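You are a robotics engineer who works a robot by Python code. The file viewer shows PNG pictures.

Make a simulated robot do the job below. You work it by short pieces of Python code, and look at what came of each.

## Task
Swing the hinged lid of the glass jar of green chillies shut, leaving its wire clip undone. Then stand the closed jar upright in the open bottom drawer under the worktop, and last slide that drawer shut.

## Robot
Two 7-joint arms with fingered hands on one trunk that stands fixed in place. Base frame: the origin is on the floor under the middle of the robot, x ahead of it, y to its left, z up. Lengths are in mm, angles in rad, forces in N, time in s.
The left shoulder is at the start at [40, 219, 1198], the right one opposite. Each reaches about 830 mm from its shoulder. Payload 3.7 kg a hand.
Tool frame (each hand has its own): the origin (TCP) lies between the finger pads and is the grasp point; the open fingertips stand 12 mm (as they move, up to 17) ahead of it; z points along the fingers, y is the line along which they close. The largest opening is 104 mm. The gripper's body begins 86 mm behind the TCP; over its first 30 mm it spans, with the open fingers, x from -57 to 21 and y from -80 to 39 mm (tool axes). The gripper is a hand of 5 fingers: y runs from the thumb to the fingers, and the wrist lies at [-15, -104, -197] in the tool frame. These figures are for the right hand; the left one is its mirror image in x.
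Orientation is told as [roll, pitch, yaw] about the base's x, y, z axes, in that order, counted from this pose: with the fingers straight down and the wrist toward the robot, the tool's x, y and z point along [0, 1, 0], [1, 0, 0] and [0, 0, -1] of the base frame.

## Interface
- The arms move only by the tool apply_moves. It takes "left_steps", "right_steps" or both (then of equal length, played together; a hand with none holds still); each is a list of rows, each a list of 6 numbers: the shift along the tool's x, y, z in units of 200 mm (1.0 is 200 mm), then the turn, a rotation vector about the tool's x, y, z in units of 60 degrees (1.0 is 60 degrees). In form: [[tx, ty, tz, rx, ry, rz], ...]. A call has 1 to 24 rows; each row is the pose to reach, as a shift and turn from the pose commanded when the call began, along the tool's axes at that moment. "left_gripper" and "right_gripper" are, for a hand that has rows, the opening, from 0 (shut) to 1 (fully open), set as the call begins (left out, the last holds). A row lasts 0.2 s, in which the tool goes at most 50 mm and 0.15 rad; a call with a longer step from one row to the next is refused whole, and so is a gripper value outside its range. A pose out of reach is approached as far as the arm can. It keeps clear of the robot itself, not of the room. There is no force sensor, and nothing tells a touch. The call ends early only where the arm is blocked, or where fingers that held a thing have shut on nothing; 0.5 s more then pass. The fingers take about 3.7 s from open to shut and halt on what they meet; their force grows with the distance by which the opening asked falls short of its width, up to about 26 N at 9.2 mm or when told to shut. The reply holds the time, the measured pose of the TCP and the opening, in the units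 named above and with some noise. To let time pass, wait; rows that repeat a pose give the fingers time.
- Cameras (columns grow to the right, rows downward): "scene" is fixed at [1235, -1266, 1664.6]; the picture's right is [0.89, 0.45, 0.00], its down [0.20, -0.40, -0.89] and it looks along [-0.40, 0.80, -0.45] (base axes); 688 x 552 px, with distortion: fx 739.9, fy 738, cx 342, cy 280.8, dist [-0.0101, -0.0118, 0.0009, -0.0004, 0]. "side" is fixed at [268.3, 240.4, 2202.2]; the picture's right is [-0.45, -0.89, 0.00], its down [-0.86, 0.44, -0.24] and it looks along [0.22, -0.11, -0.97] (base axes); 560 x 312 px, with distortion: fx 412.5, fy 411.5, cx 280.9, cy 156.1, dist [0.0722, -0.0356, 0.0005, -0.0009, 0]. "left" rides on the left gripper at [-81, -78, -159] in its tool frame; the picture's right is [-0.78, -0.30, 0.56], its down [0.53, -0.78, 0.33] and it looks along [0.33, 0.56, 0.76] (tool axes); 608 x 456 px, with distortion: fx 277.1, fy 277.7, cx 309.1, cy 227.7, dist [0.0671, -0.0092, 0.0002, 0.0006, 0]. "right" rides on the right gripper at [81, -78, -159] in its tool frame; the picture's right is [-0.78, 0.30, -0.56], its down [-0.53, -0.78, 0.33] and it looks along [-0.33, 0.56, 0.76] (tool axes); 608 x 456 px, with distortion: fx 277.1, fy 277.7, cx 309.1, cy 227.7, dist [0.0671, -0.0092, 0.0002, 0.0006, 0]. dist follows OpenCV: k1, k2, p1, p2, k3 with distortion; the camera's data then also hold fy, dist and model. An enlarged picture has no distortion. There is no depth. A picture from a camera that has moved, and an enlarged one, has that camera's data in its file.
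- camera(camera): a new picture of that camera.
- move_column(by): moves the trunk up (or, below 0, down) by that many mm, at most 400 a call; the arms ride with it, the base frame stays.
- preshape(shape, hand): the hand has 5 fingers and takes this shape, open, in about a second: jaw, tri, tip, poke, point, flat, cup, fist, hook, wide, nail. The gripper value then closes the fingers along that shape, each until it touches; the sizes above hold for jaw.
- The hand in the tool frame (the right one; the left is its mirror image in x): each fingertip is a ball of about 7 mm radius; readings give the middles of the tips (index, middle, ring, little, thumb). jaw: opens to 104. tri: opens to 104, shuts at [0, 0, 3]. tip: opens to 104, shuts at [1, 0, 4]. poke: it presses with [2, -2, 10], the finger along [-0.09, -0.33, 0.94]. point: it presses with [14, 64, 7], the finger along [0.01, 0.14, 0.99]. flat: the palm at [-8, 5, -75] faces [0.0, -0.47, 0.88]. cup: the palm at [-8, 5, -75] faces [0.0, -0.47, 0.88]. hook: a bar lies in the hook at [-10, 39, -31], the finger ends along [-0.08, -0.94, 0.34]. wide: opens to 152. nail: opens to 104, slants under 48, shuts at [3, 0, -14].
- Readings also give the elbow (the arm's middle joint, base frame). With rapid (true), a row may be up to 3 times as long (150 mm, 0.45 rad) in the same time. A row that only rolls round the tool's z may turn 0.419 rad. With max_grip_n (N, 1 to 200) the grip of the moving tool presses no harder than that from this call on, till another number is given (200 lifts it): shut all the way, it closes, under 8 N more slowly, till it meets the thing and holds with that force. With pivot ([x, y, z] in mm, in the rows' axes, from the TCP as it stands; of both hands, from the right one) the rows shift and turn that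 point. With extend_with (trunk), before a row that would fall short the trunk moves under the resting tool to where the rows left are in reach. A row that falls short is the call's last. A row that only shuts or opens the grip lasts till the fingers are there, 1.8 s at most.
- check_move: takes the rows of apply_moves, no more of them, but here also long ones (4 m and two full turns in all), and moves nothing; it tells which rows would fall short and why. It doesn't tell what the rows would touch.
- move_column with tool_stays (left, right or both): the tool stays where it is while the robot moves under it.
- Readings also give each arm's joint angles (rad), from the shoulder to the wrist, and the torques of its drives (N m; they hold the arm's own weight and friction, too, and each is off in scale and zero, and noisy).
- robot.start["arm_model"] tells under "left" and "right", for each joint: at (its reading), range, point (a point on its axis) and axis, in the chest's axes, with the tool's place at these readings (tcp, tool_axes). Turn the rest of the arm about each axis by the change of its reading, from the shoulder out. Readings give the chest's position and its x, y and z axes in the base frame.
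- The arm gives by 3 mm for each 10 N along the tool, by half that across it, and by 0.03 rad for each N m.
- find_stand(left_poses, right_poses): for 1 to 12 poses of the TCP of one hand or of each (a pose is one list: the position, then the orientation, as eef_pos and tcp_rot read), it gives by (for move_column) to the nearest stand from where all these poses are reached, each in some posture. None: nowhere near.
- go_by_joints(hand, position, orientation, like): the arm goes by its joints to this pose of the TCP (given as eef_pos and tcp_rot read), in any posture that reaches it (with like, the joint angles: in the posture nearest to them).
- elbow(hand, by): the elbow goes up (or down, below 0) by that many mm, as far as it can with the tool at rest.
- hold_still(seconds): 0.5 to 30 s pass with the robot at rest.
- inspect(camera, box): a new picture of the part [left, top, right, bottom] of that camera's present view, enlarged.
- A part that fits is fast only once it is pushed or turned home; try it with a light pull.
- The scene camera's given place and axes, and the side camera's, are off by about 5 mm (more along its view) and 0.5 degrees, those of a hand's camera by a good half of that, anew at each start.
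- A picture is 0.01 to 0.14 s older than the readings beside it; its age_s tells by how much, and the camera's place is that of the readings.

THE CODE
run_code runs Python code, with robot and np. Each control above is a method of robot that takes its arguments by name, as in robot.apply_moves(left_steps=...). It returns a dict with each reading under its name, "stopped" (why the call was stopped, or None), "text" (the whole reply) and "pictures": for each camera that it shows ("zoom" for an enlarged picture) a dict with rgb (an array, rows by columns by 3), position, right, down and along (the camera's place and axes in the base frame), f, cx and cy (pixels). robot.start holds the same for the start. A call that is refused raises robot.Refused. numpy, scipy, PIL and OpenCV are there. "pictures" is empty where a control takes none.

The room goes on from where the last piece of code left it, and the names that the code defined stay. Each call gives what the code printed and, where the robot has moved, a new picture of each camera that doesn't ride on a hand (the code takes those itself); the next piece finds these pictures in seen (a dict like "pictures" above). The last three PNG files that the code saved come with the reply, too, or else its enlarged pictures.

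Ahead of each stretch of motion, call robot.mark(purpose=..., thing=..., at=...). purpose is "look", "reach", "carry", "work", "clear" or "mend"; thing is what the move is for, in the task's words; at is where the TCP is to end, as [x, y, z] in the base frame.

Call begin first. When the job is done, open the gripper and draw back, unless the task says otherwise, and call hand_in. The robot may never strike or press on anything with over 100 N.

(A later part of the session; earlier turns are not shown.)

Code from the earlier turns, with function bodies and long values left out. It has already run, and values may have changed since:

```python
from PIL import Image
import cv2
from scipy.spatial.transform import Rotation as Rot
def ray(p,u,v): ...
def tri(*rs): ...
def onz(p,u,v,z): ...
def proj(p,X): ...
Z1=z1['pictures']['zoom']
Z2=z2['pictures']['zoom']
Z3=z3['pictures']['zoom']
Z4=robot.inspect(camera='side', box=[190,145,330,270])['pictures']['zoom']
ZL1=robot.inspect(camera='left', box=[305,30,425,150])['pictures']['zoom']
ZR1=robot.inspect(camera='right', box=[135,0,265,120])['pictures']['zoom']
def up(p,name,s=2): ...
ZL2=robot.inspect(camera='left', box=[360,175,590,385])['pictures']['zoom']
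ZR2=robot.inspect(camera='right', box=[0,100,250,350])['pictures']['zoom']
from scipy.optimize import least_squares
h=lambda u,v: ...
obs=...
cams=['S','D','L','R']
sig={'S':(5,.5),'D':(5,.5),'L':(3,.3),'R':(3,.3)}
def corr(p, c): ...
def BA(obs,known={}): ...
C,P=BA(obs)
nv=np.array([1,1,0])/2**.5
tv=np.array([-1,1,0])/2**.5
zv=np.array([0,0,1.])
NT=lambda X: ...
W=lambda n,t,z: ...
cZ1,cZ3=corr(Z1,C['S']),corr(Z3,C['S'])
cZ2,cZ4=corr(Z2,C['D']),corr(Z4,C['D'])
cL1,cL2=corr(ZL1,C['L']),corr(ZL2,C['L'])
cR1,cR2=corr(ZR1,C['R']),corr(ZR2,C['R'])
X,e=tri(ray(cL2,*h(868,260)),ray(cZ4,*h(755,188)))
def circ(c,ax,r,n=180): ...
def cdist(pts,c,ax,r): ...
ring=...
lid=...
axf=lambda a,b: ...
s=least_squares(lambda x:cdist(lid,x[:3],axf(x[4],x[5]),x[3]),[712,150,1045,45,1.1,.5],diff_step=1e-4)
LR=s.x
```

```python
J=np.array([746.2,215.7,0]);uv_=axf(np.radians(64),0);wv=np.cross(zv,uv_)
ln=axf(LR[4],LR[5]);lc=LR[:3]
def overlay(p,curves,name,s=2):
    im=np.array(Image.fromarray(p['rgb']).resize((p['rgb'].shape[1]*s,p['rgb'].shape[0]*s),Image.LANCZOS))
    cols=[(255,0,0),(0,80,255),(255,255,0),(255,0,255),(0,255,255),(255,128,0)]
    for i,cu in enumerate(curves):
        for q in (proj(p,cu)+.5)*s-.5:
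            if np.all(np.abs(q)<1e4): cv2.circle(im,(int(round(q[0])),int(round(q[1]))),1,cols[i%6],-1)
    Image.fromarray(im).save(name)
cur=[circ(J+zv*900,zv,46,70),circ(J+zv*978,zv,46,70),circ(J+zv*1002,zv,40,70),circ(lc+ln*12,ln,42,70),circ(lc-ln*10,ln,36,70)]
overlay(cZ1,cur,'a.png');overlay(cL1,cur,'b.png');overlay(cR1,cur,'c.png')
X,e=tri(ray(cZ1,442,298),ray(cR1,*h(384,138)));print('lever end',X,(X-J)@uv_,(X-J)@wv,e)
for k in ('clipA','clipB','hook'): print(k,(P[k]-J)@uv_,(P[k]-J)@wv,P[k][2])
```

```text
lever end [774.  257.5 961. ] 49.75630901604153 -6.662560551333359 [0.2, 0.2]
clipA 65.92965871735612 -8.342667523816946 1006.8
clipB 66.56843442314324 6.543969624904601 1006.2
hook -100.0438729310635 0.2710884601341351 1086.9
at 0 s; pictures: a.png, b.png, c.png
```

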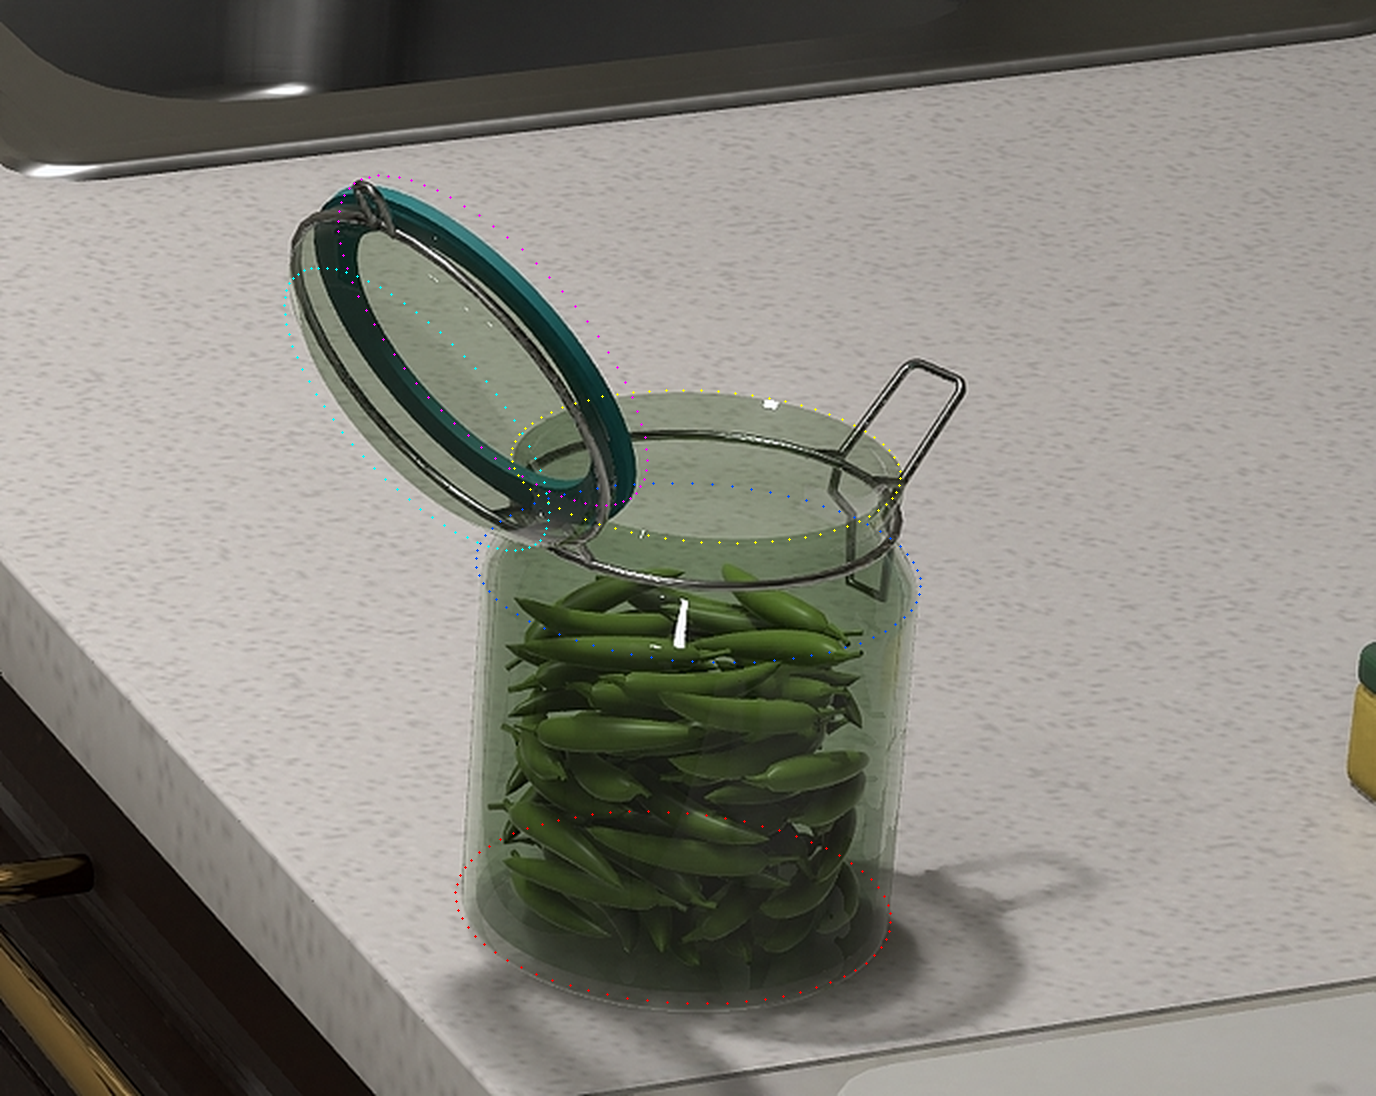

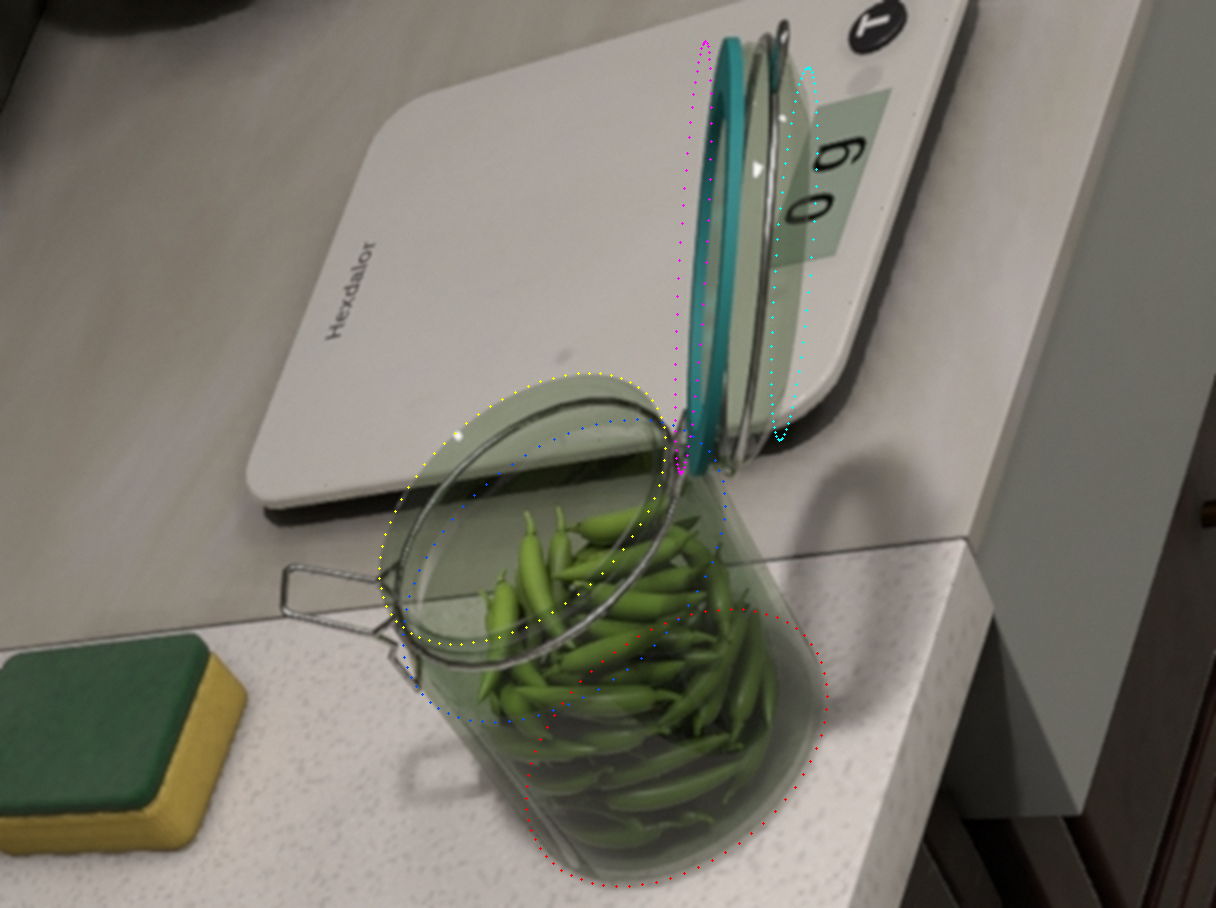

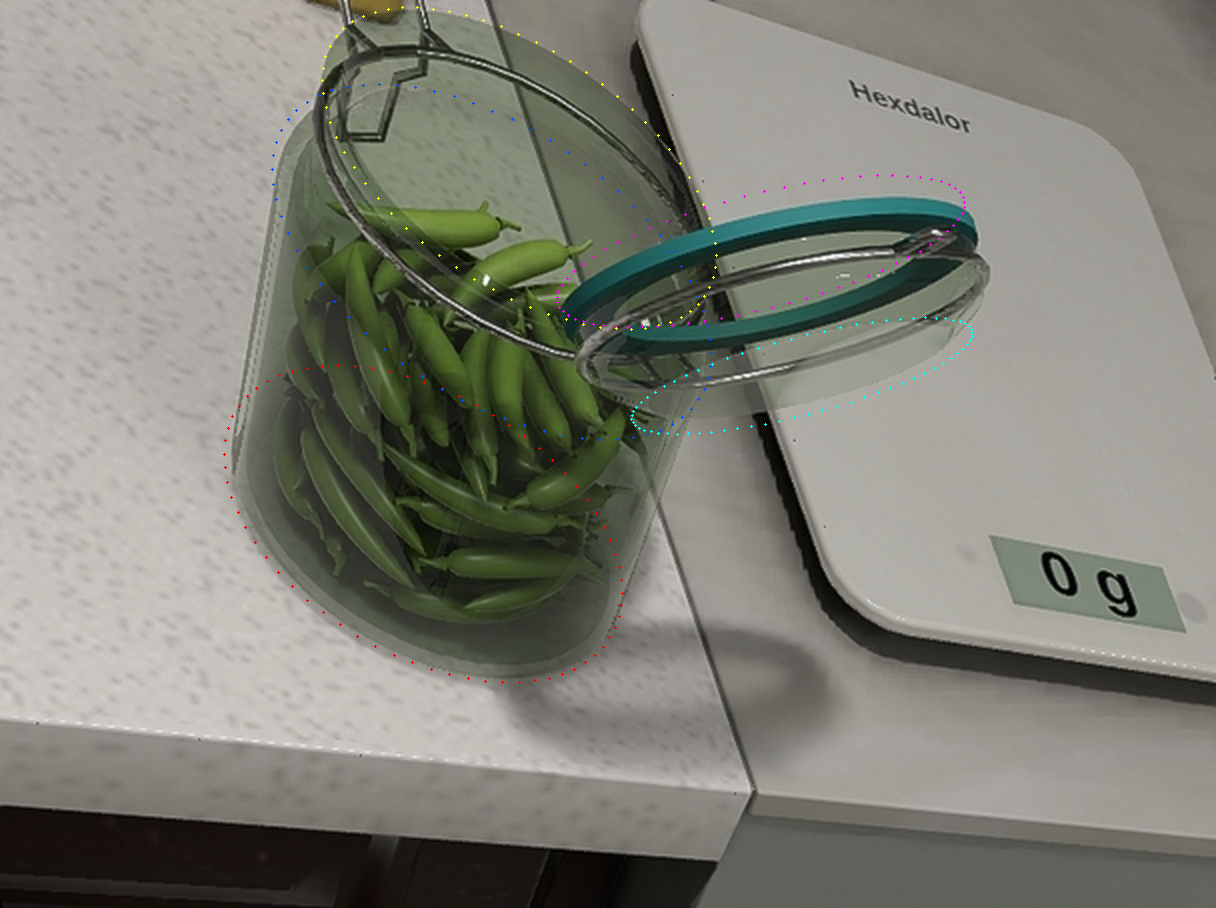

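```python
ZH=robot.inspect(camera='scene', box=[255,5,375,125])['pictures']['zoom']
ZH2=robot.inspect(camera='scene', box=[170,55,290,175])['pictures']['zoom']
ZH3=robot.inspect(camera='side', box=[335,125,425,225])['pictures']['zoom']
R0=np.array([[0,1,0],[1,0,0],[0,0,-1.]]).T
def rpy2R(r): return Rot.from_euler('xyz',r).as_matrix()@R0
def R2rpy(Rm): return Rot.from_matrix(Rm@R0.T).as_euler('xyz')
st=robot.start
def tool2base(st,hand,pts): return np.array(st[hand+'_eef_pos'])+np.atleast_2d(pts)@rpy2R(st[hand+'_tcp_rot']).T
def grid(x): return np.array([[x,y,z] for y in range(-80,81,20) for z in range(-120,21,20)])
for nm,p,hand,c in (('a.png',ZH,'left','S'),('b.png',ZH2,'right','S'),('c.png',ZH3,'right','D')):
    tips=np.vstack([circ(t,[0,1,0],7,16) for t in tool2base(st,hand,st[hand+'_fingertips'])])
    overlay(corr(p,C[c]),[tips,tool2base(st,hand,grid(0))[:1],tool2base(st,hand,grid(0))],nm)
```

```text
at 0 s; pictures: a.png, b.png, c.png
```

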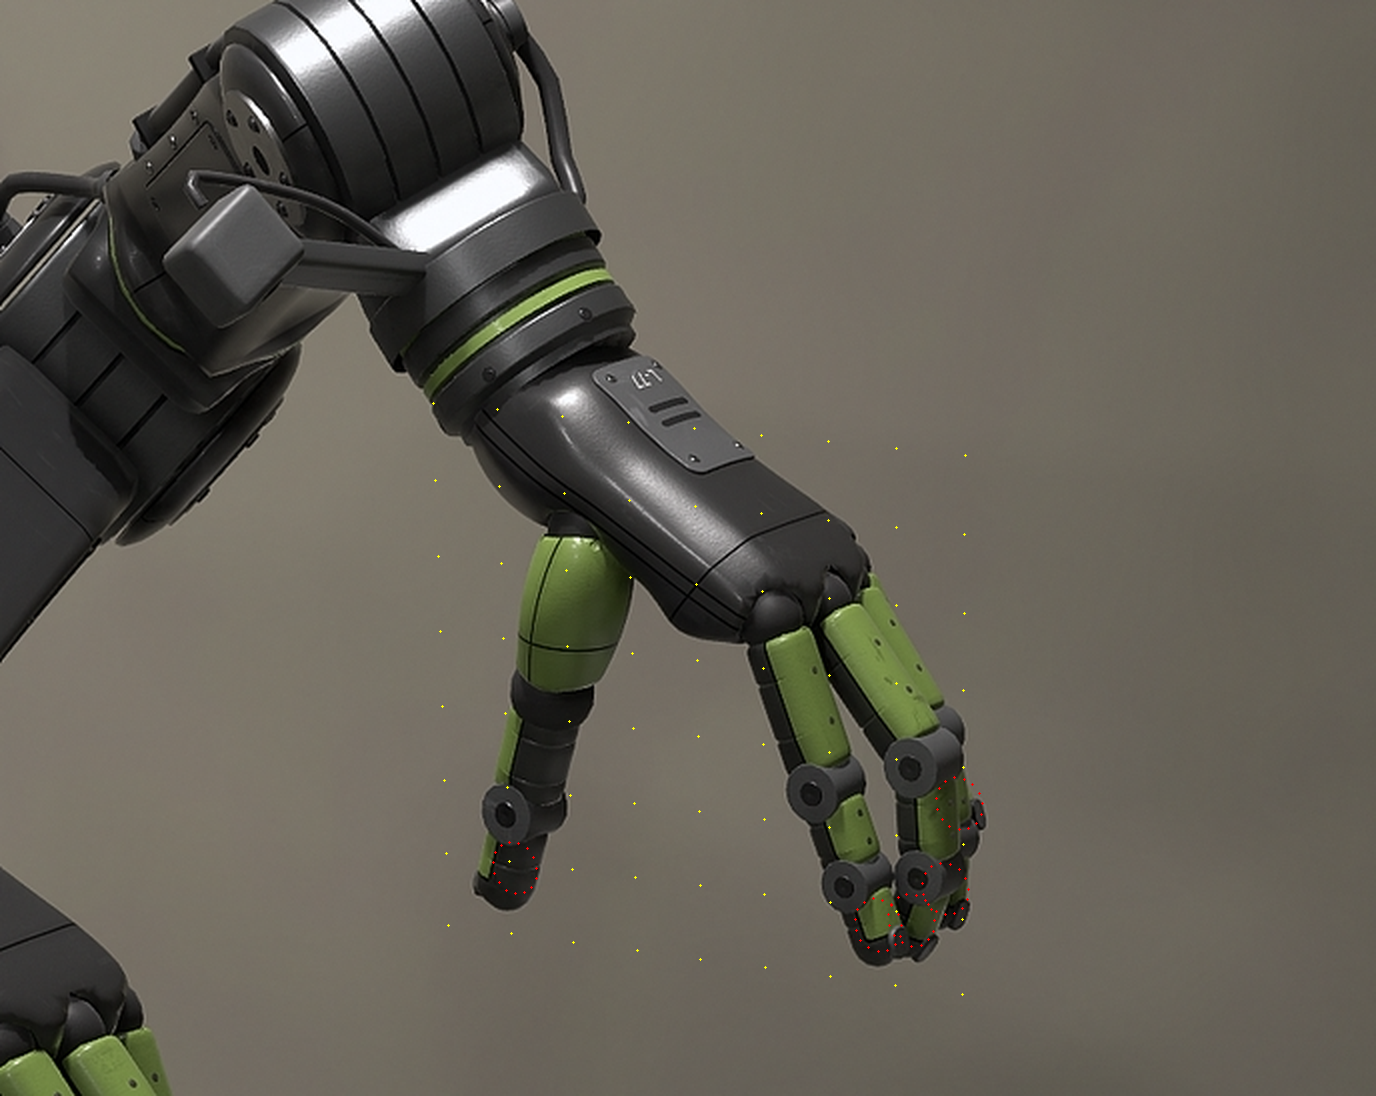

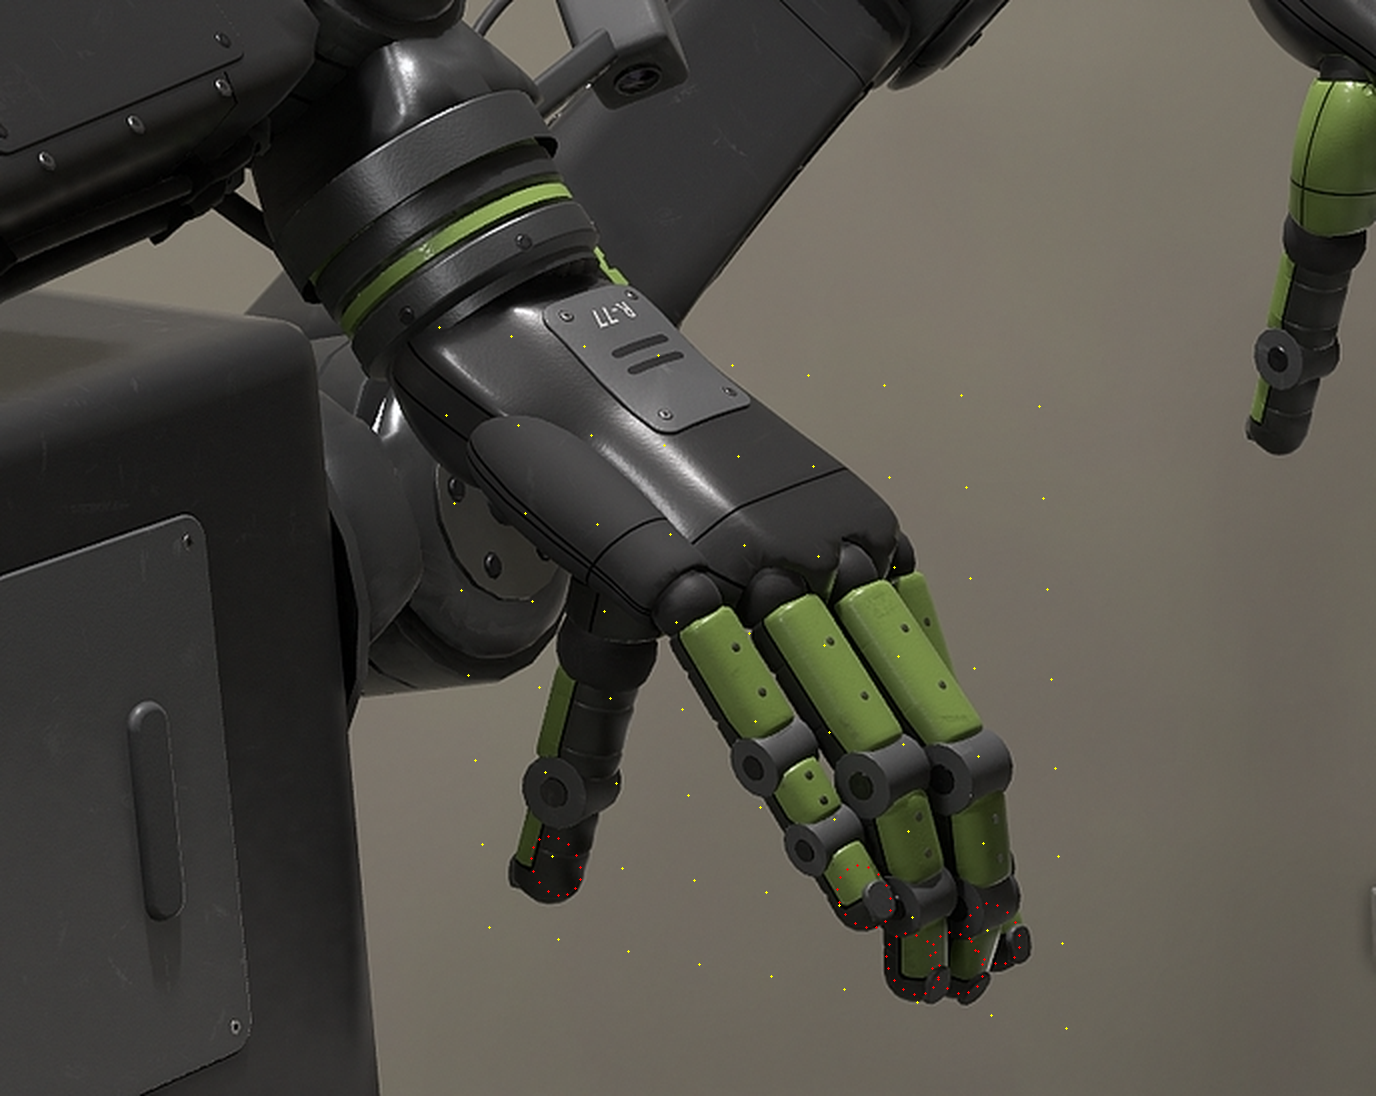

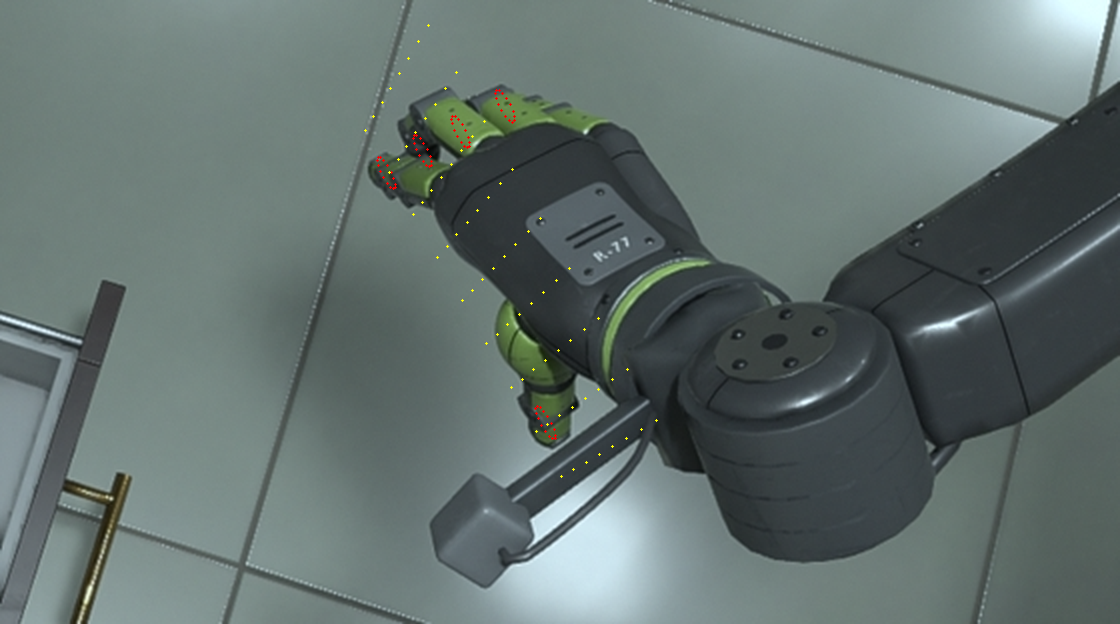

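```python
AM=robot.start['arm_model']
def fk(hand,q,chest):
    m=AM[hand];Rm=np.eye(3);t=np.zeros(3);pts=[];axs=[]
    for i in range(7):
        p=np.array(m['point'][i]);a=np.array(m['axis'][i]);a=a/np.linalg.norm(a)
        pts.append(Rm@p+t+chest);axs.append(Rm@a)
        Ri=Rot.from_rotvec(a*(q[i]-m['at'][i])).as_matrix()
        t=t+Rm@(p-Ri@p);Rm=Rm@Ri
    return Rm@np.array(m['tcp'])+t+chest,Rm@np.array(m['tool_axes']).T,np.array(pts),np.array(axs)
ch0=np.array(st['chest position'])
known=[('S',ZH,h(508,881),tool2base(st,'left',[0,-59,2])[0]),('S',ZH2,h(551,871),tool2base(st,'right',[0,-59,2])[0]),
('S',ZH,h(877,938),tool2base(st,'left',[-5.7,57.5,3])[0]),('D',ZH3,h(549,425),tool2base(st,'right',[0,-59,2])[0]),('D',ZH3,h(388,173),tool2base(st,'right',[6,57.6,3])[0])]
def BA2(obs):
    names=list(obs)
    X0=[P[n] for n in names]
    def res(x):
        C=dict(zip(cams,x[:24].reshape(4,6)));X=x[24:].reshape(-1,3);r=[]
        for c in cams: r+=list(C[c][:3]/sig[c][0]/np.array([1,1,1.6]))+list(C[c][3:]/np.radians(sig[c][1]))
        for n,Pn in zip(names,X):
            for c,p,uv in obs[n]:
                o,d=ray(corr(p,C[c]),*uv);r+=list(np.cross(Pn-o,d)/0.8)
            if n.startswith('tile'): r.append(Pn[2]/.3)
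        for c,p,uv,K in known:
            o,d=ray(corr(p,C[c]),*uv);r+=list(np.cross(K-o,d)/1.2)
        return np.array(r)
    s=least_squares(res,np.r_[np.zeros(24),np.ravel(X0)],x_scale=np.r_[np.tile([1,1,1,.001,.001,.001],4),np.ones(3*len(names))])
    C=dict(zip(cams,s.x[:24].reshape(4,6)));PP={}
    for n in names:
        PP[n],e=tri(*[ray(corr(p,C[c]),*uv) for c,p,uv in obs[n]]);print(n,PP[n],NT(PP[n]),(PP[n]-P[n]).round(1),e)
    for c in cams: print(c,C[c][:3].round(1),np.degrees(C[c][3:]).round(2))
    return C,PP
C2,P2=BA2(obs)
ZA=robot.inspect(camera='scene', box=[20,0,360,200])['pictures']['zoom']
ZB=robot.inspect(camera='side', box=[335,90,560,250])['pictures']['zoom']
for nm,p in (('a.png',corr(ZA,C2['S'])),('b.png',corr(ZB,C2['D']))):
    cur=[]
    for hand in ('left','right'):
        tcp,Rm,pts,axs=fk(hand,st[hand+'_joint angles'],ch0)
        vd=lambda X:X-p['position']
        cur+=[np.vstack([circ(pts[5]+axs[5]*s_*45,axs[5],45,40) for s_ in(-1,1)]),np.vstack([circ(X,vd(X),45,40) for X in (pts[4],(pts[4]+pts[5])/2)]),circ(pts[3],vd(pts[3]),60,50)]
    overlay(p,cur,nm)
print(np.linalg.norm(pts[3]-pts[1]),np.linalg.norm(pts[5]-pts[3]))
```

```text
corner [744.6 123.1 899.2] [ 613.6 -439.5  899.2] [0.6 1.5 2.9] [0.6, 0.3, 0.6]
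clipA [ 783.   272.4 1010. ] [ 746.3 -361.  1010. ] [0.4 1.1 3.2] [0.0, 0.3, 0.3]
clipB [ 769.9  279.6 1009.4] [ 742.1 -346.7 1009.4] [0.4 1.2 3.2] [0.3, 0.5, 0.7]
hook [ 702.5  127.2 1089.6] [ 586.7 -406.8 1089.6] [0.4 1.3 2.7] [0.3, 0.2, 0.5, 0.3]
fRo [545.2 -45.6 432.4] [ 353.3 -417.8  432.4] [1.4 2.2 2.9] [1.0, 1.2, 0.2, 0.7]
fRi [556.8 -33.9 431.2] [ 369.7 -417.7  431.2] [1.4 2.2 2.9] [0.5, 0.5, 0.3, 0.6]
fLo [230.9 267.7 432.3] [352.6  26.  432.3] [1.7 1.9 3.6] [0.5, 0.5]
fLi [242.1 279.8 431.2] [369.   26.7 431.2] [1.6 1.8 3.6] [0.2, 0.2]
h4R [430.4  12.6 402.4] [ 313.2 -295.4  402.4] [1.5 2.2 3. ] [0.7, 0.8, 0.6, 0.7]
h4L [289.3 153.9 404.5] [313.4 -95.7 404.5] [1.7 2.  3.3] [0.1, 0.3, 0.1, 0.4]
h3R [643.7 226.  505.5] [ 615.  -295.4  505.5] [1.1 1.9 3.6] [1.1, 1.6, 0.4, 0.2]
h3L [501.6 366.4 507.6] [613.8 -95.6 507.6] [1.2 1.6 3.9] [0.4, 0.4, 0.2]
h2R [644.1 225.8 648.8] [ 615.1 -295.8  648.8] [0.9 1.7 3.3] [0.9, 0.6, 0.7]
h2L [501.4 367.  651.3] [614.1 -95.  651.3] [1.1 1.5 3.2] [1.3, 0.7, 1.2]
h1R [644.  226.7 793.3] [ 615.7 -295.1  793.3] [0.8 1.5 3.1] [0.1, 0.9, 1.0]
h1L [501.4 367.3 793.9] [614.3 -94.8 793.9] [1.  1.3 3. ] [0.1, 0.1]
tile [353.4 -89.6   6.2] [ 186.5 -313.2    6.2] [2.2 2.7 2. ] [0.3, 0.7, 0.9]
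disp1 [896.   59.4 915.3] [ 675.6 -591.6  915.3] [0.2 1.6 3.1] [0.1, 0.1]
disp2 [850.6 101.4 917.9] [ 673.2 -529.8  917.9] [0.3 1.5 3.1] [0.1, 0.1]
S [ 0.3  0.7 -0.7] [-0.2  -0.56 -0.53]
D [ 3.   1.7 -1.4] [ 0.06 -0.01 -0.19]
L [-0.7 -1.6 -1.8] [ 0.11 -0.07  0.37]
R [-1.5 -3.2 -0.6] [-0.1  -0.08 -0.04]
317.79922842549377 293.46240001907915
at 0 s; pictures: a.png, b.png
```

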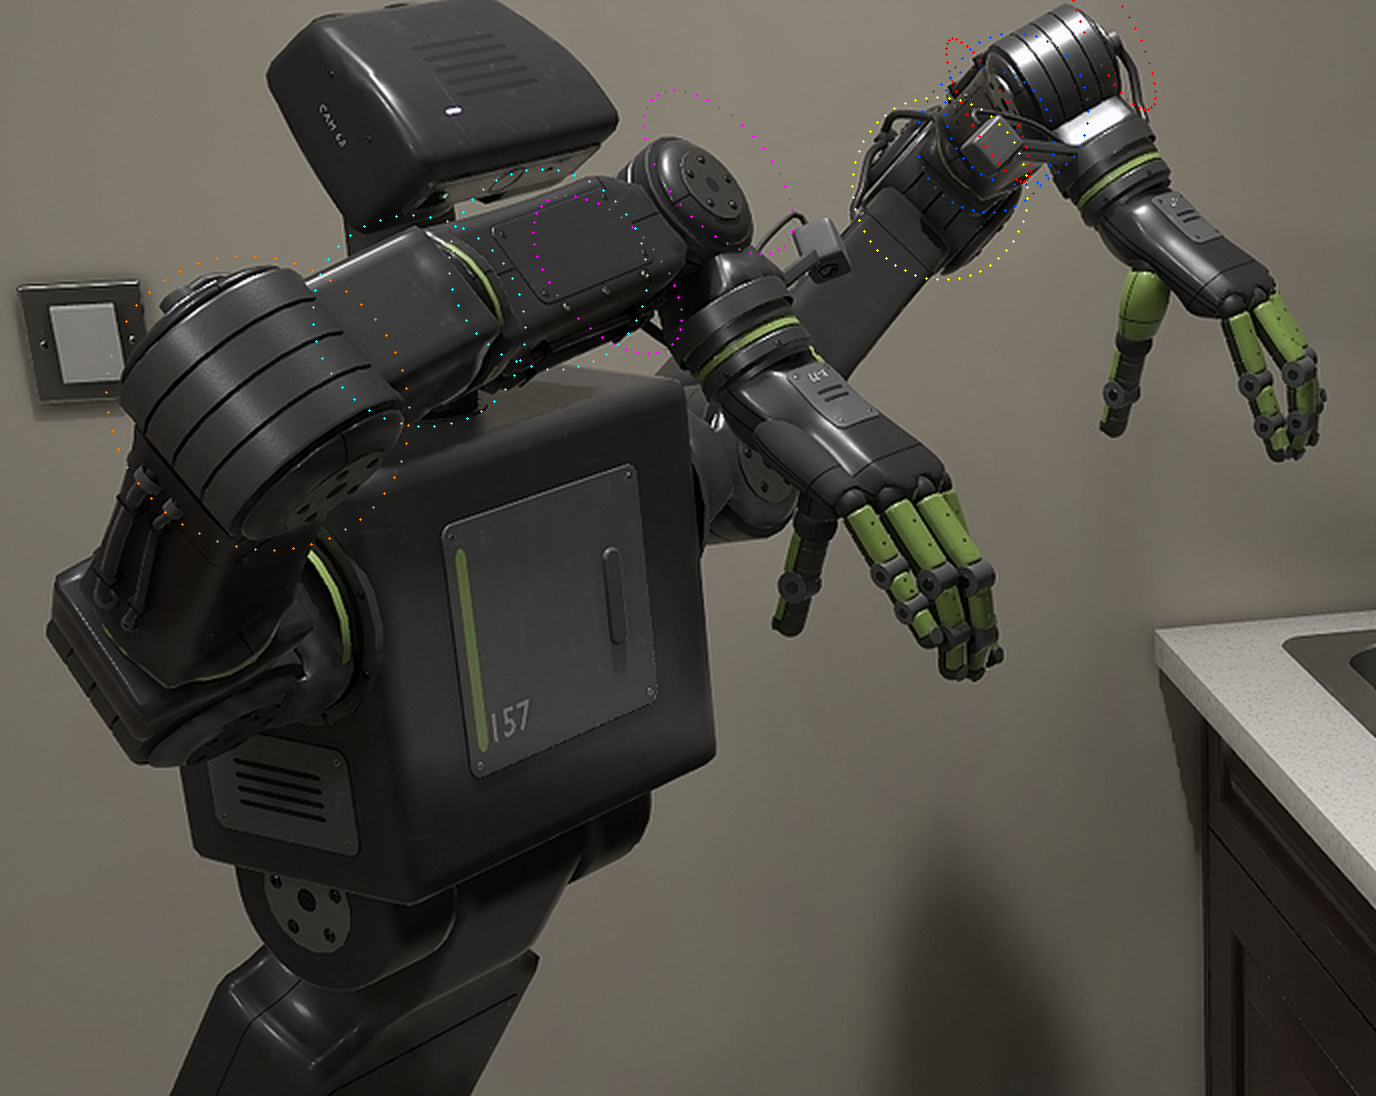

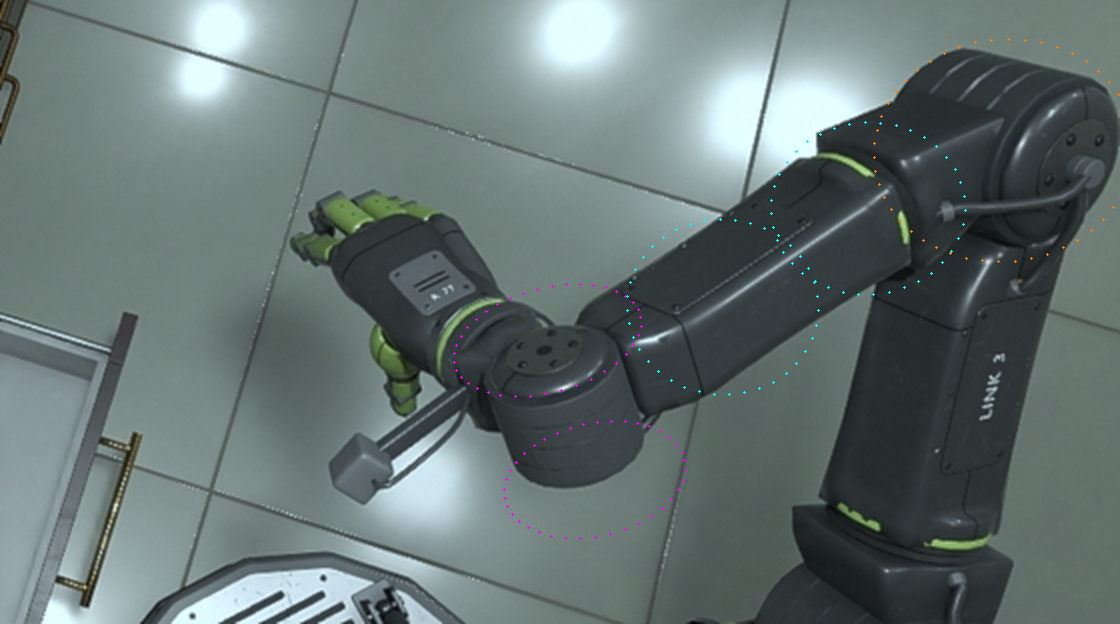

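```python
C=C2
J=np.array([746.6,216.9,0]); TOP=899.5
def Rg(az,al):
    f=axf(np.radians(az),0);a=np.radians(al)
    z=np.sin(a)*f-np.cos(a)*zv;x=-np.cos(a)*f-np.sin(a)*zv
    return np.stack([x,np.cross(z,x),z],1)
def ik(hand,pos,Rm,chest,q0,w=1.0):
    rg=np.array(AM[hand]['range']);q0=np.clip(q0,rg[:,0]+.03,rg[:,1]-.03)
    def r(q):
        p,M,pts,_=fk(hand,q,chest)
        return np.r_[p-pos,300*Rot.from_matrix(M@Rm.T).as_rotvec(),w*(q-q0)]
    s=least_squares(r,q0,bounds=(rg[:,0]+.02,rg[:,1]-.02));return s.x,np.linalg.norm(s.fun[:6])
boxes={'front':([351,-419,150],[370,27,432]),'fwall':([370,-385,170],[386,-8,316]),'lwall':([370,-17,170],[660,-5,392]),'rwall':([370,-388,170],[660,-376,392]),
'cab':([654,-1500,434],[1200,800,870]),'top':([612,-1500,866],[1200,800,900]),'apron':([610,-1500,750],[1200,-439,900]),
'h1':([607,-296,786],[660,-95,800]),'h2':([607,-296,642],[660,-95,656]),'h3':([607,-296,498],[660,-95,512]),'h4':([306,-296,396],[352,-95,410])}
def clear(spheres,bx=None):
    best=(1e9,)
    for nm,X,r in spheres:
        x=np.array([X@nv,X@tv,X[2]])
        for k,(lo,hi) in (bx or boxes).items():
            d=np.linalg.norm(np.maximum(0,np.maximum(np.array(lo)-x,x-np.array(hi))))-r
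            if d<best[0]: best=(round(d),nm,k)
    return best
HS=[('idx',[-6,59,3],8),('mid',[11,65,-45],10),('midt',[11,59,4],8),('ring',[28,60,0],8),('lit',[43,57,-19],8),('th',[0,-59,2],9),('kn',[-10,28,-80],14),('kn',[15,30,-82],14),('kn',[46,20,-80],14),('palm',[17,-25,-105],40),('cuff',[15,-60,-138],42),('cam',[-81,-84,-167],24)]
def armsph(hand,q,chest):
    p,M,pts,_=fk(hand,q,chest);mx=np.array([1 if hand=='left' else -1,1,1])
    s=[(n,p+M@(np.array(c)*mx),r) for n,c,r in HS]+[('wrist',pts[5],47),('elbow',pts[3],62)]
    s+=[('fore',pts[5]+(pts[4]-pts[5])*k,43) for k in np.linspace(.1,1.2,12)]+[('upper',pts[1]+(pts[3]-pts[1])*k,52) for k in (.3,.5,.7)]
    return s
qL=np.array(st['left_joint angles'])
for az in (5,15,25):
    q,e=ik('left',J+zv*964,Rg(az,60),ch0,qL);print('pick',az,q.round(2),round(e,1),fk('left',q,ch0)[2][3].round(),robot.find_stand(left_poses=[list(J+zv*964)+list(R2rpy(Rg(az,60)))])['text'])
qp=q
for dz in (-435,):
  for az in (-55,-65,-75,-85):
    for n,t in ((490,-290),(490,-260),(510,-290)):
        ch=ch0+zv*dz;q,e=ik('left',W(n,t,246),Rg(az,60),ch,qp)
        pts=fk('left',q,ch)[2]
        print(dz,az,n,t,q.round(2),round(e,1),'wrist',NT(pts[5]),round(np.linalg.norm(pts[5]-pts[1])),'elb',NT(pts[3]),clear(armsph('left',q,ch)))
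```

```text
pick 5 [ 1.04  0.1  -0.87  0.85 -0.37 -1.38  2.66] 0.0 [ 319.  236. 1048.] by: -100.0
pick 15 [ 1.18 -0.04 -1.04  0.52 -0.25 -1.43  2.84] 0.1 [ 336.  190. 1088.] by: None
pick 25 [ 1.3  -0.21 -1.18  0.13 -0.09 -1.39  2.97] 17.2 [ 336.  135. 1123.] by: None
-435 -55 490 -290 [ 0.21  0.33 -0.6   1.11 -1.26 -0.12  2.98] 0.1 wrist [418.2 -96.2 331.8] 539 elb [306.7 137.4 470. ] (-43, 'fore', 'lwall')
-435 -55 490 -260 [ 0.1   0.32 -0.43  1.19 -0.79 -0.03  2.4 ] 0.0 wrist [418.2 -66.2 331.7] 528 elb [283.3 159.1 462.7] (-42, 'fore', 'lwall')
-435 -55 510 -290 [ 0.21  0.27 -0.44  1.05 -0.72  0.    2.32] 0.0 wrist [438.2 -96.2 331.7] 548 elb [297.1 123.3 466.1] (-42, 'fore', 'lwall')
-435 -65 490 -290 [ 0.28  0.38 -0.63  1.02 -0.5   0.11  2.22] 0.0 wrist [453.  -86.6 331.7] 552 elb [328.6 133.8 480.2] (-43, 'fore', 'lwall')
-435 -65 490 -260 [ 0.21  0.44 -0.6   1.1  -0.49  0.12  2.22] 0.0 wrist [453.  -56.6 331.7] 541 elb [326.7 162.  481.2] (-43, 'fore', 'lwall')
-435 -65 510 -290 [ 0.34  0.39 -0.66  0.94 -0.43  0.16  2.18] 0.0 wrist [473.  -86.6 331.7] 562 elb [340.8 124.6 486.7] (-43, 'fore', 'lwall')
-435 -75 490 -290 [ 0.43  0.45 -0.87  0.88 -0.3   0.3   2.16] 0.0 wrist [488.9 -83.3 331.7] 569 elb [367.2 121.1 503.6] (-43, 'fore', 'lwall')
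-435 -75 490 -260 [ 0.36  0.52 -0.84  0.97 -0.3   0.3   2.16] 0.0 wrist [488.9 -53.3 331.7] 558 elb [366.6 150.3 504.1] (-43, 'fore', 'lwall')
-435 -75 510 -290 [ 0.49  0.44 -0.92  0.78 -0.25  0.37  2.15] 0.0 wrist [508.9 -83.3 331.7] 580 elb [376.  107.5 510.7] (-43, 'fore', 'lwall')
-435 -85 490 -290 [ 0.6   0.44 -1.1   0.66 -0.2   0.55  2.16] 0.0 wrist [524.8 -86.2 331.7] 590 elb [389.8  89.4 524.2] (-38, 'fore', 'lwall')
-435 -85 490 -260 [ 0.53  0.53 -1.07  0.78 -0.21  0.53  2.15] 0.0 wrist [524.8 -56.2 331.7] 580 elb [393.1 122.1 524. ] (-43, 'fore', 'lwall')
-435 -85 510 -290 [ 0.66  0.39 -1.14  0.48 -0.17  0.65  2.15] 0.0 wrist [544.8 -86.2 331.7] 602 elb [391.   65.5 530.3] (-30, 'fore', 'lwall')
at 0 s; pictures: scene, side
```

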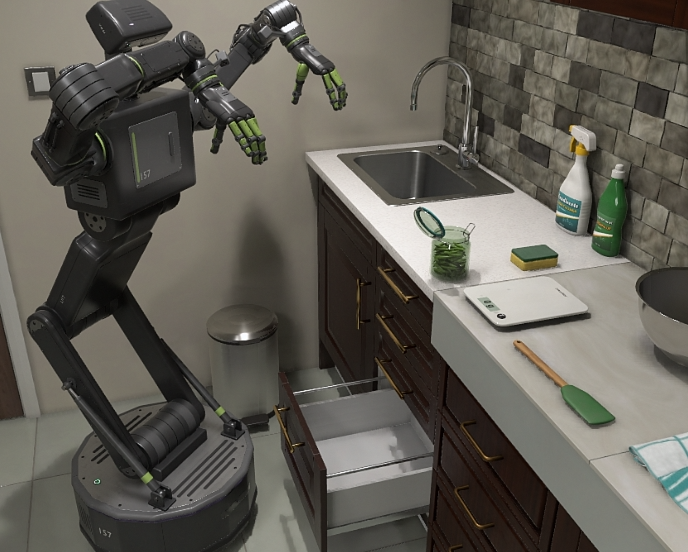

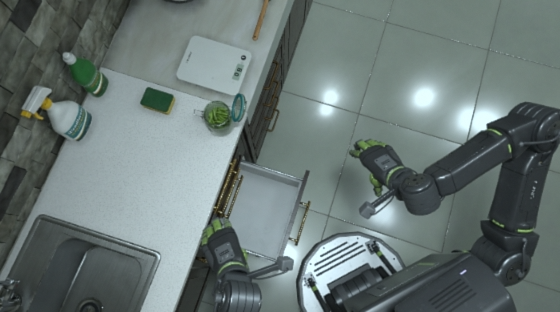

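```python
def sub2(a1,a2,p,q):
    # angles t1,t2 with R(a1,t1)R(a2,t2)p=q
    c=a1@a2;al=(c*(a2@p)-a1@q)/(c*c-1);be=(c*(a1@q)-a2@p)/(c*c-1);cr=np.cross(a1,a2)
    g2=(p@p-al*al-be*be-2*al*be*c)/(cr@cr)
    if g2<-1e-3: return []
    out=[]
    for g in (1,-1):
        z=al*a1+be*a2+g*np.sqrt(max(g2,0))*cr;out.append((sub1(a1,z,q),sub1(a2,p,z)))
    return out
def sub1(a,p,q):
    p=p-a*(a@p);q=q-a*(a@q);return np.arctan2(a@np.cross(p,q),p@q)
def RV(a,t):
    K=np.array([[0,-a[2],a[1]],[a[2],0,-a[0]],[-a[1],a[0],0]]);return np.eye(3)+np.sin(t)*K+(1-np.cos(t))*K@K
un=lambda v:np.array(v,float)/np.linalg.norm(v)
def three(A,M):
    out=[]
    for t1,t2 in sub2(A[0],A[1],A[2],M@A[2]):
        R3=(RV(A[0],t1)@RV(A[1],t2)).T@M;out.append((t1,t2,sub1(A[2],A[1],R3@A[1])))
    return out
def aik(hand,pos,Rm,chest,sw):
    m=AM[hand];Pt=np.array(m['point']);A=[un(a) for a in m['axis']];T0=np.array(m['tool_axes']).T;rg=np.array(m['range'])
    Rt=Rm@T0.T;w=pos-chest+Rt@(Pt[5]-np.array(m['tcp']));s=Pt[1]
    u0=Pt[3]-s;f0=Pt[5]-Pt[3];l1,l2=np.linalg.norm(u0),np.linalg.norm(f0);d=np.linalg.norm(w-s)
    if d>l1+l2-1: return []
    ang=np.arccos((d*d-l1*l1-l2*l2)/(2*l1*l2));t4=ang-sub1(A[3],u0,f0);R4=RV(A[3],t4)
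    e0=un(u0+R4@f0);k0=un(u0-e0*(e0@u0));e=un(w-s);k=un(zv-e*e[2]);sgn=1 if hand=='left' else -1
    k=np.cos(sw)*k+np.sin(sw)*np.cross(k,e)*sgn   # 0: elbow up, 90 deg: outward
    Rs=np.stack([e,k,np.cross(e,k)],1)@np.stack([e0,k0,np.cross(e0,k0)],1).T
    out=[]
    for a in three(A[:3],Rs):
        for b in three(A[4:],(Rs@R4).T@Rt):
            q=np.array(m['at'])+np.r_[a,t4,b];q=(q+np.pi)%(2*np.pi)-np.pi
            if np.all(q>rg[:,0]) and np.all(q<rg[:,1]): out.append(q)
    return out
for sw in (0,30,60,90,120):
    print('start',sw,[q.round(2) for q in aik('left',np.array(st['left_eef_pos']),R0,ch0,np.radians(sw))])
for sw in (0,30,60,90,120,150):
    print('pick',sw,[q.round(2) for q in aik('left',J+zv*964,Rg(5,60),ch0-100*zv,np.radians(sw))])
ch=ch0-435*zv
for az in (-55,-65,-75):
  for n,t in ((495,-300),(495,-270)):
    for sw in (-30,0,30,60):
        for q in aik('left',W(n,t,246),Rg(az,60),ch,np.radians(sw)):
            print(az,n,t,sw,q.round(2),clear(armsph('left',q,ch)))
```

```text
start 0 []
start 30 []
start 60 [array([ 0.42,  2.4 ,  0.01,  2.16,  2.2 , -0.95,  0.48]), array([ 0.42,  2.4 ,  0.01,  2.16, -0.94,  0.95, -2.66])]
start 90 [array([ 0.26,  1.97,  0.43,  2.16,  1.89, -1.38,  0.72]), array([ 0.26,  1.97,  0.43,  2.16, -1.25,  1.38, -2.42])]
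start 120 [array([ 1.91,  1.34, -0.99,  2.16,  1.67, -1.85,  0.82]), array([ 1.91,  1.34, -0.99,  2.16, -1.47,  1.85, -2.33])]
pick 0 []
pick 30 []
pick 60 [array([ 1.73,  0.19, -2.11,  1.  , -2.35,  1.38, -0.05])]
pick 90 [array([ 1.49,  0.26, -1.59,  1.  ,  0.37, -1.52,  2.87]), array([ 1.49,  0.26, -1.59,  1.  , -2.78,  1.52, -0.27])]
pick 120 [array([ 1.25,  0.2 , -1.07,  1.  , -0.08, -1.56,  2.61])]
pick 150 [array([ 1.07,  0.04, -0.58,  1.  , -0.53, -1.48,  2.37]), array([ 1.07,  0.04, -0.58,  1.  ,  2.61,  1.48, -0.78])]
-55 495 -300 60 [ 0.93  0.45 -2.15  1.07 -0.82 -0.77 -2.45] (-7, 'wrist', 'fwall')
-55 495 -300 60 [ 0.93  0.45 -2.15  1.07  2.32  0.77  0.69] (-7, 'wrist', 'fwall')
-55 495 -270 60 [ 0.9   0.53 -2.11  1.15 -0.88 -0.8  -2.47] (-26, 'fore', 'lwall')
-55 495 -270 60 [ 0.9   0.53 -2.11  1.15  2.26  0.8   0.67] (-26, 'fore', 'lwall')
-65 495 -300 60 [ 0.9   0.48 -2.08  0.97 -1.2  -0.62 -2.23] (-10, 'fore', 'lwall')
-65 495 -300 60 [ 0.9   0.48 -2.08  0.97  1.94  0.62  0.92] (-10, 'fore', 'lwall')
-65 495 -270 60 [ 0.87  0.57 -2.03  1.06 -1.25 -0.64 -2.25] (-35, 'fore', 'lwall')
-65 495 -270 60 [ 0.87  0.57 -2.03  1.06  1.89  0.64  0.89] (-35, 'fore', 'lwall')
-75 495 -300 60 [ 0.88  0.47 -2.02  0.82 -1.73 -0.55 -1.81] (-13, 'fore', 'lwall')
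-75 495 -300 60 [ 0.88  0.47 -2.02  0.82  1.41  0.55  1.33] (-13, 'fore', 'lwall')
-75 495 -270 30 [ 1.05  0.42 -2.54  0.92 -1.3  -0.8  -1.85] (-19, 'fore', 'lwall')
-75 495 -270 30 [ 1.05  0.42 -2.54  0.92  1.84  0.8   1.29] (-19, 'fore', 'lwall')
-75 495 -270 60 [ 0.86  0.56 -1.97  0.92 -1.75 -0.56 -1.86] (-37, 'fore', 'lwall')
-75 495 -270 60 [ 0.86  0.56 -1.97  0.92  1.39  0.56  1.28] (-37, 'fore', 'lwall')
at 0 s; pictures: none, as the robot has not moved
```

```python
cZ1,cZ3=corr(Z1,C['S']),corr(Z3,C['S']);cZ2,cZ4=corr(Z2,C['D']),corr(Z4,C['D'])
cL1,cL2=corr(ZL1,C['L']),corr(ZL2,C['L']);cR1,cR2=corr(ZR1,C['R']),corr(ZR2,C['R'])
def line_n(pts):
    A=[];b=[]
    for p,uv in pts:
        o,d=ray(p,*uv);m=un(np.cross(d,nv));A.append([m@tv,m[2]]);b.append(m@o)
    x=np.linalg.lstsq(np.array(A),np.array(b),rcond=None)[0];return x.round(1),(np.array(A)@x-b).round(1)
print('left rail',line_n([(cZ3,h(340,236)),(cZ3,h(700,172)),(cL2,h(770,768)),(cL2,h(500,668))]))
print('right rail',line_n([(cZ3,h(520,685)),(cZ3,h(900,602)),(cL2,h(890,228)),(cL2,h(600,192)),(cR2,h(598,628))]))
print('left wall top',line_n([(cZ3,h(370,309)),(cZ3,h(600,265)),(cL2,h(757,749)),(cR2,h(25,780))]))
print('left floor edge',line_n([(cZ3,h(446,497)),(cZ3,h(961,392)),(cR2,h(68,768)),(cR2,h(14,470))]))
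print('right floor edge',line_n([(cL2,h(856,311)),(cL2,h(470,246)),(cR2,h(548,640)),(cR2,h(481,390))]))
ZF=robot.inspect(camera='left', box=[150,160,400,410])['pictures']['zoom']
ZF2=robot.inspect(camera='right', box=[230,160,480,410])['pictures']['zoom']
up(ZF,'a.png');up(ZF2,'b.png')
```

```text
left rail (array([ -8.7, 370.4]), array([ 0.2, -0.2,  0.1, -0.1]))
right rail (array([-381.9,  372.2]), array([-0.4,  0.4, -0.5,  1.1, -0.6]))
left wall top (array([-14.9, 323.5]), array([-0.6,  0.2, -2.1,  2.4]))
left floor edge (array([-16.5, 183.3]), array([-0.7,  0.7,  0.5, -0.5]))
right floor edge (array([-372.7,  191.8]), array([ 0.2, -0.2, -0.2,  0.2]))
at 0 s; pictures: a.png, b.png
```

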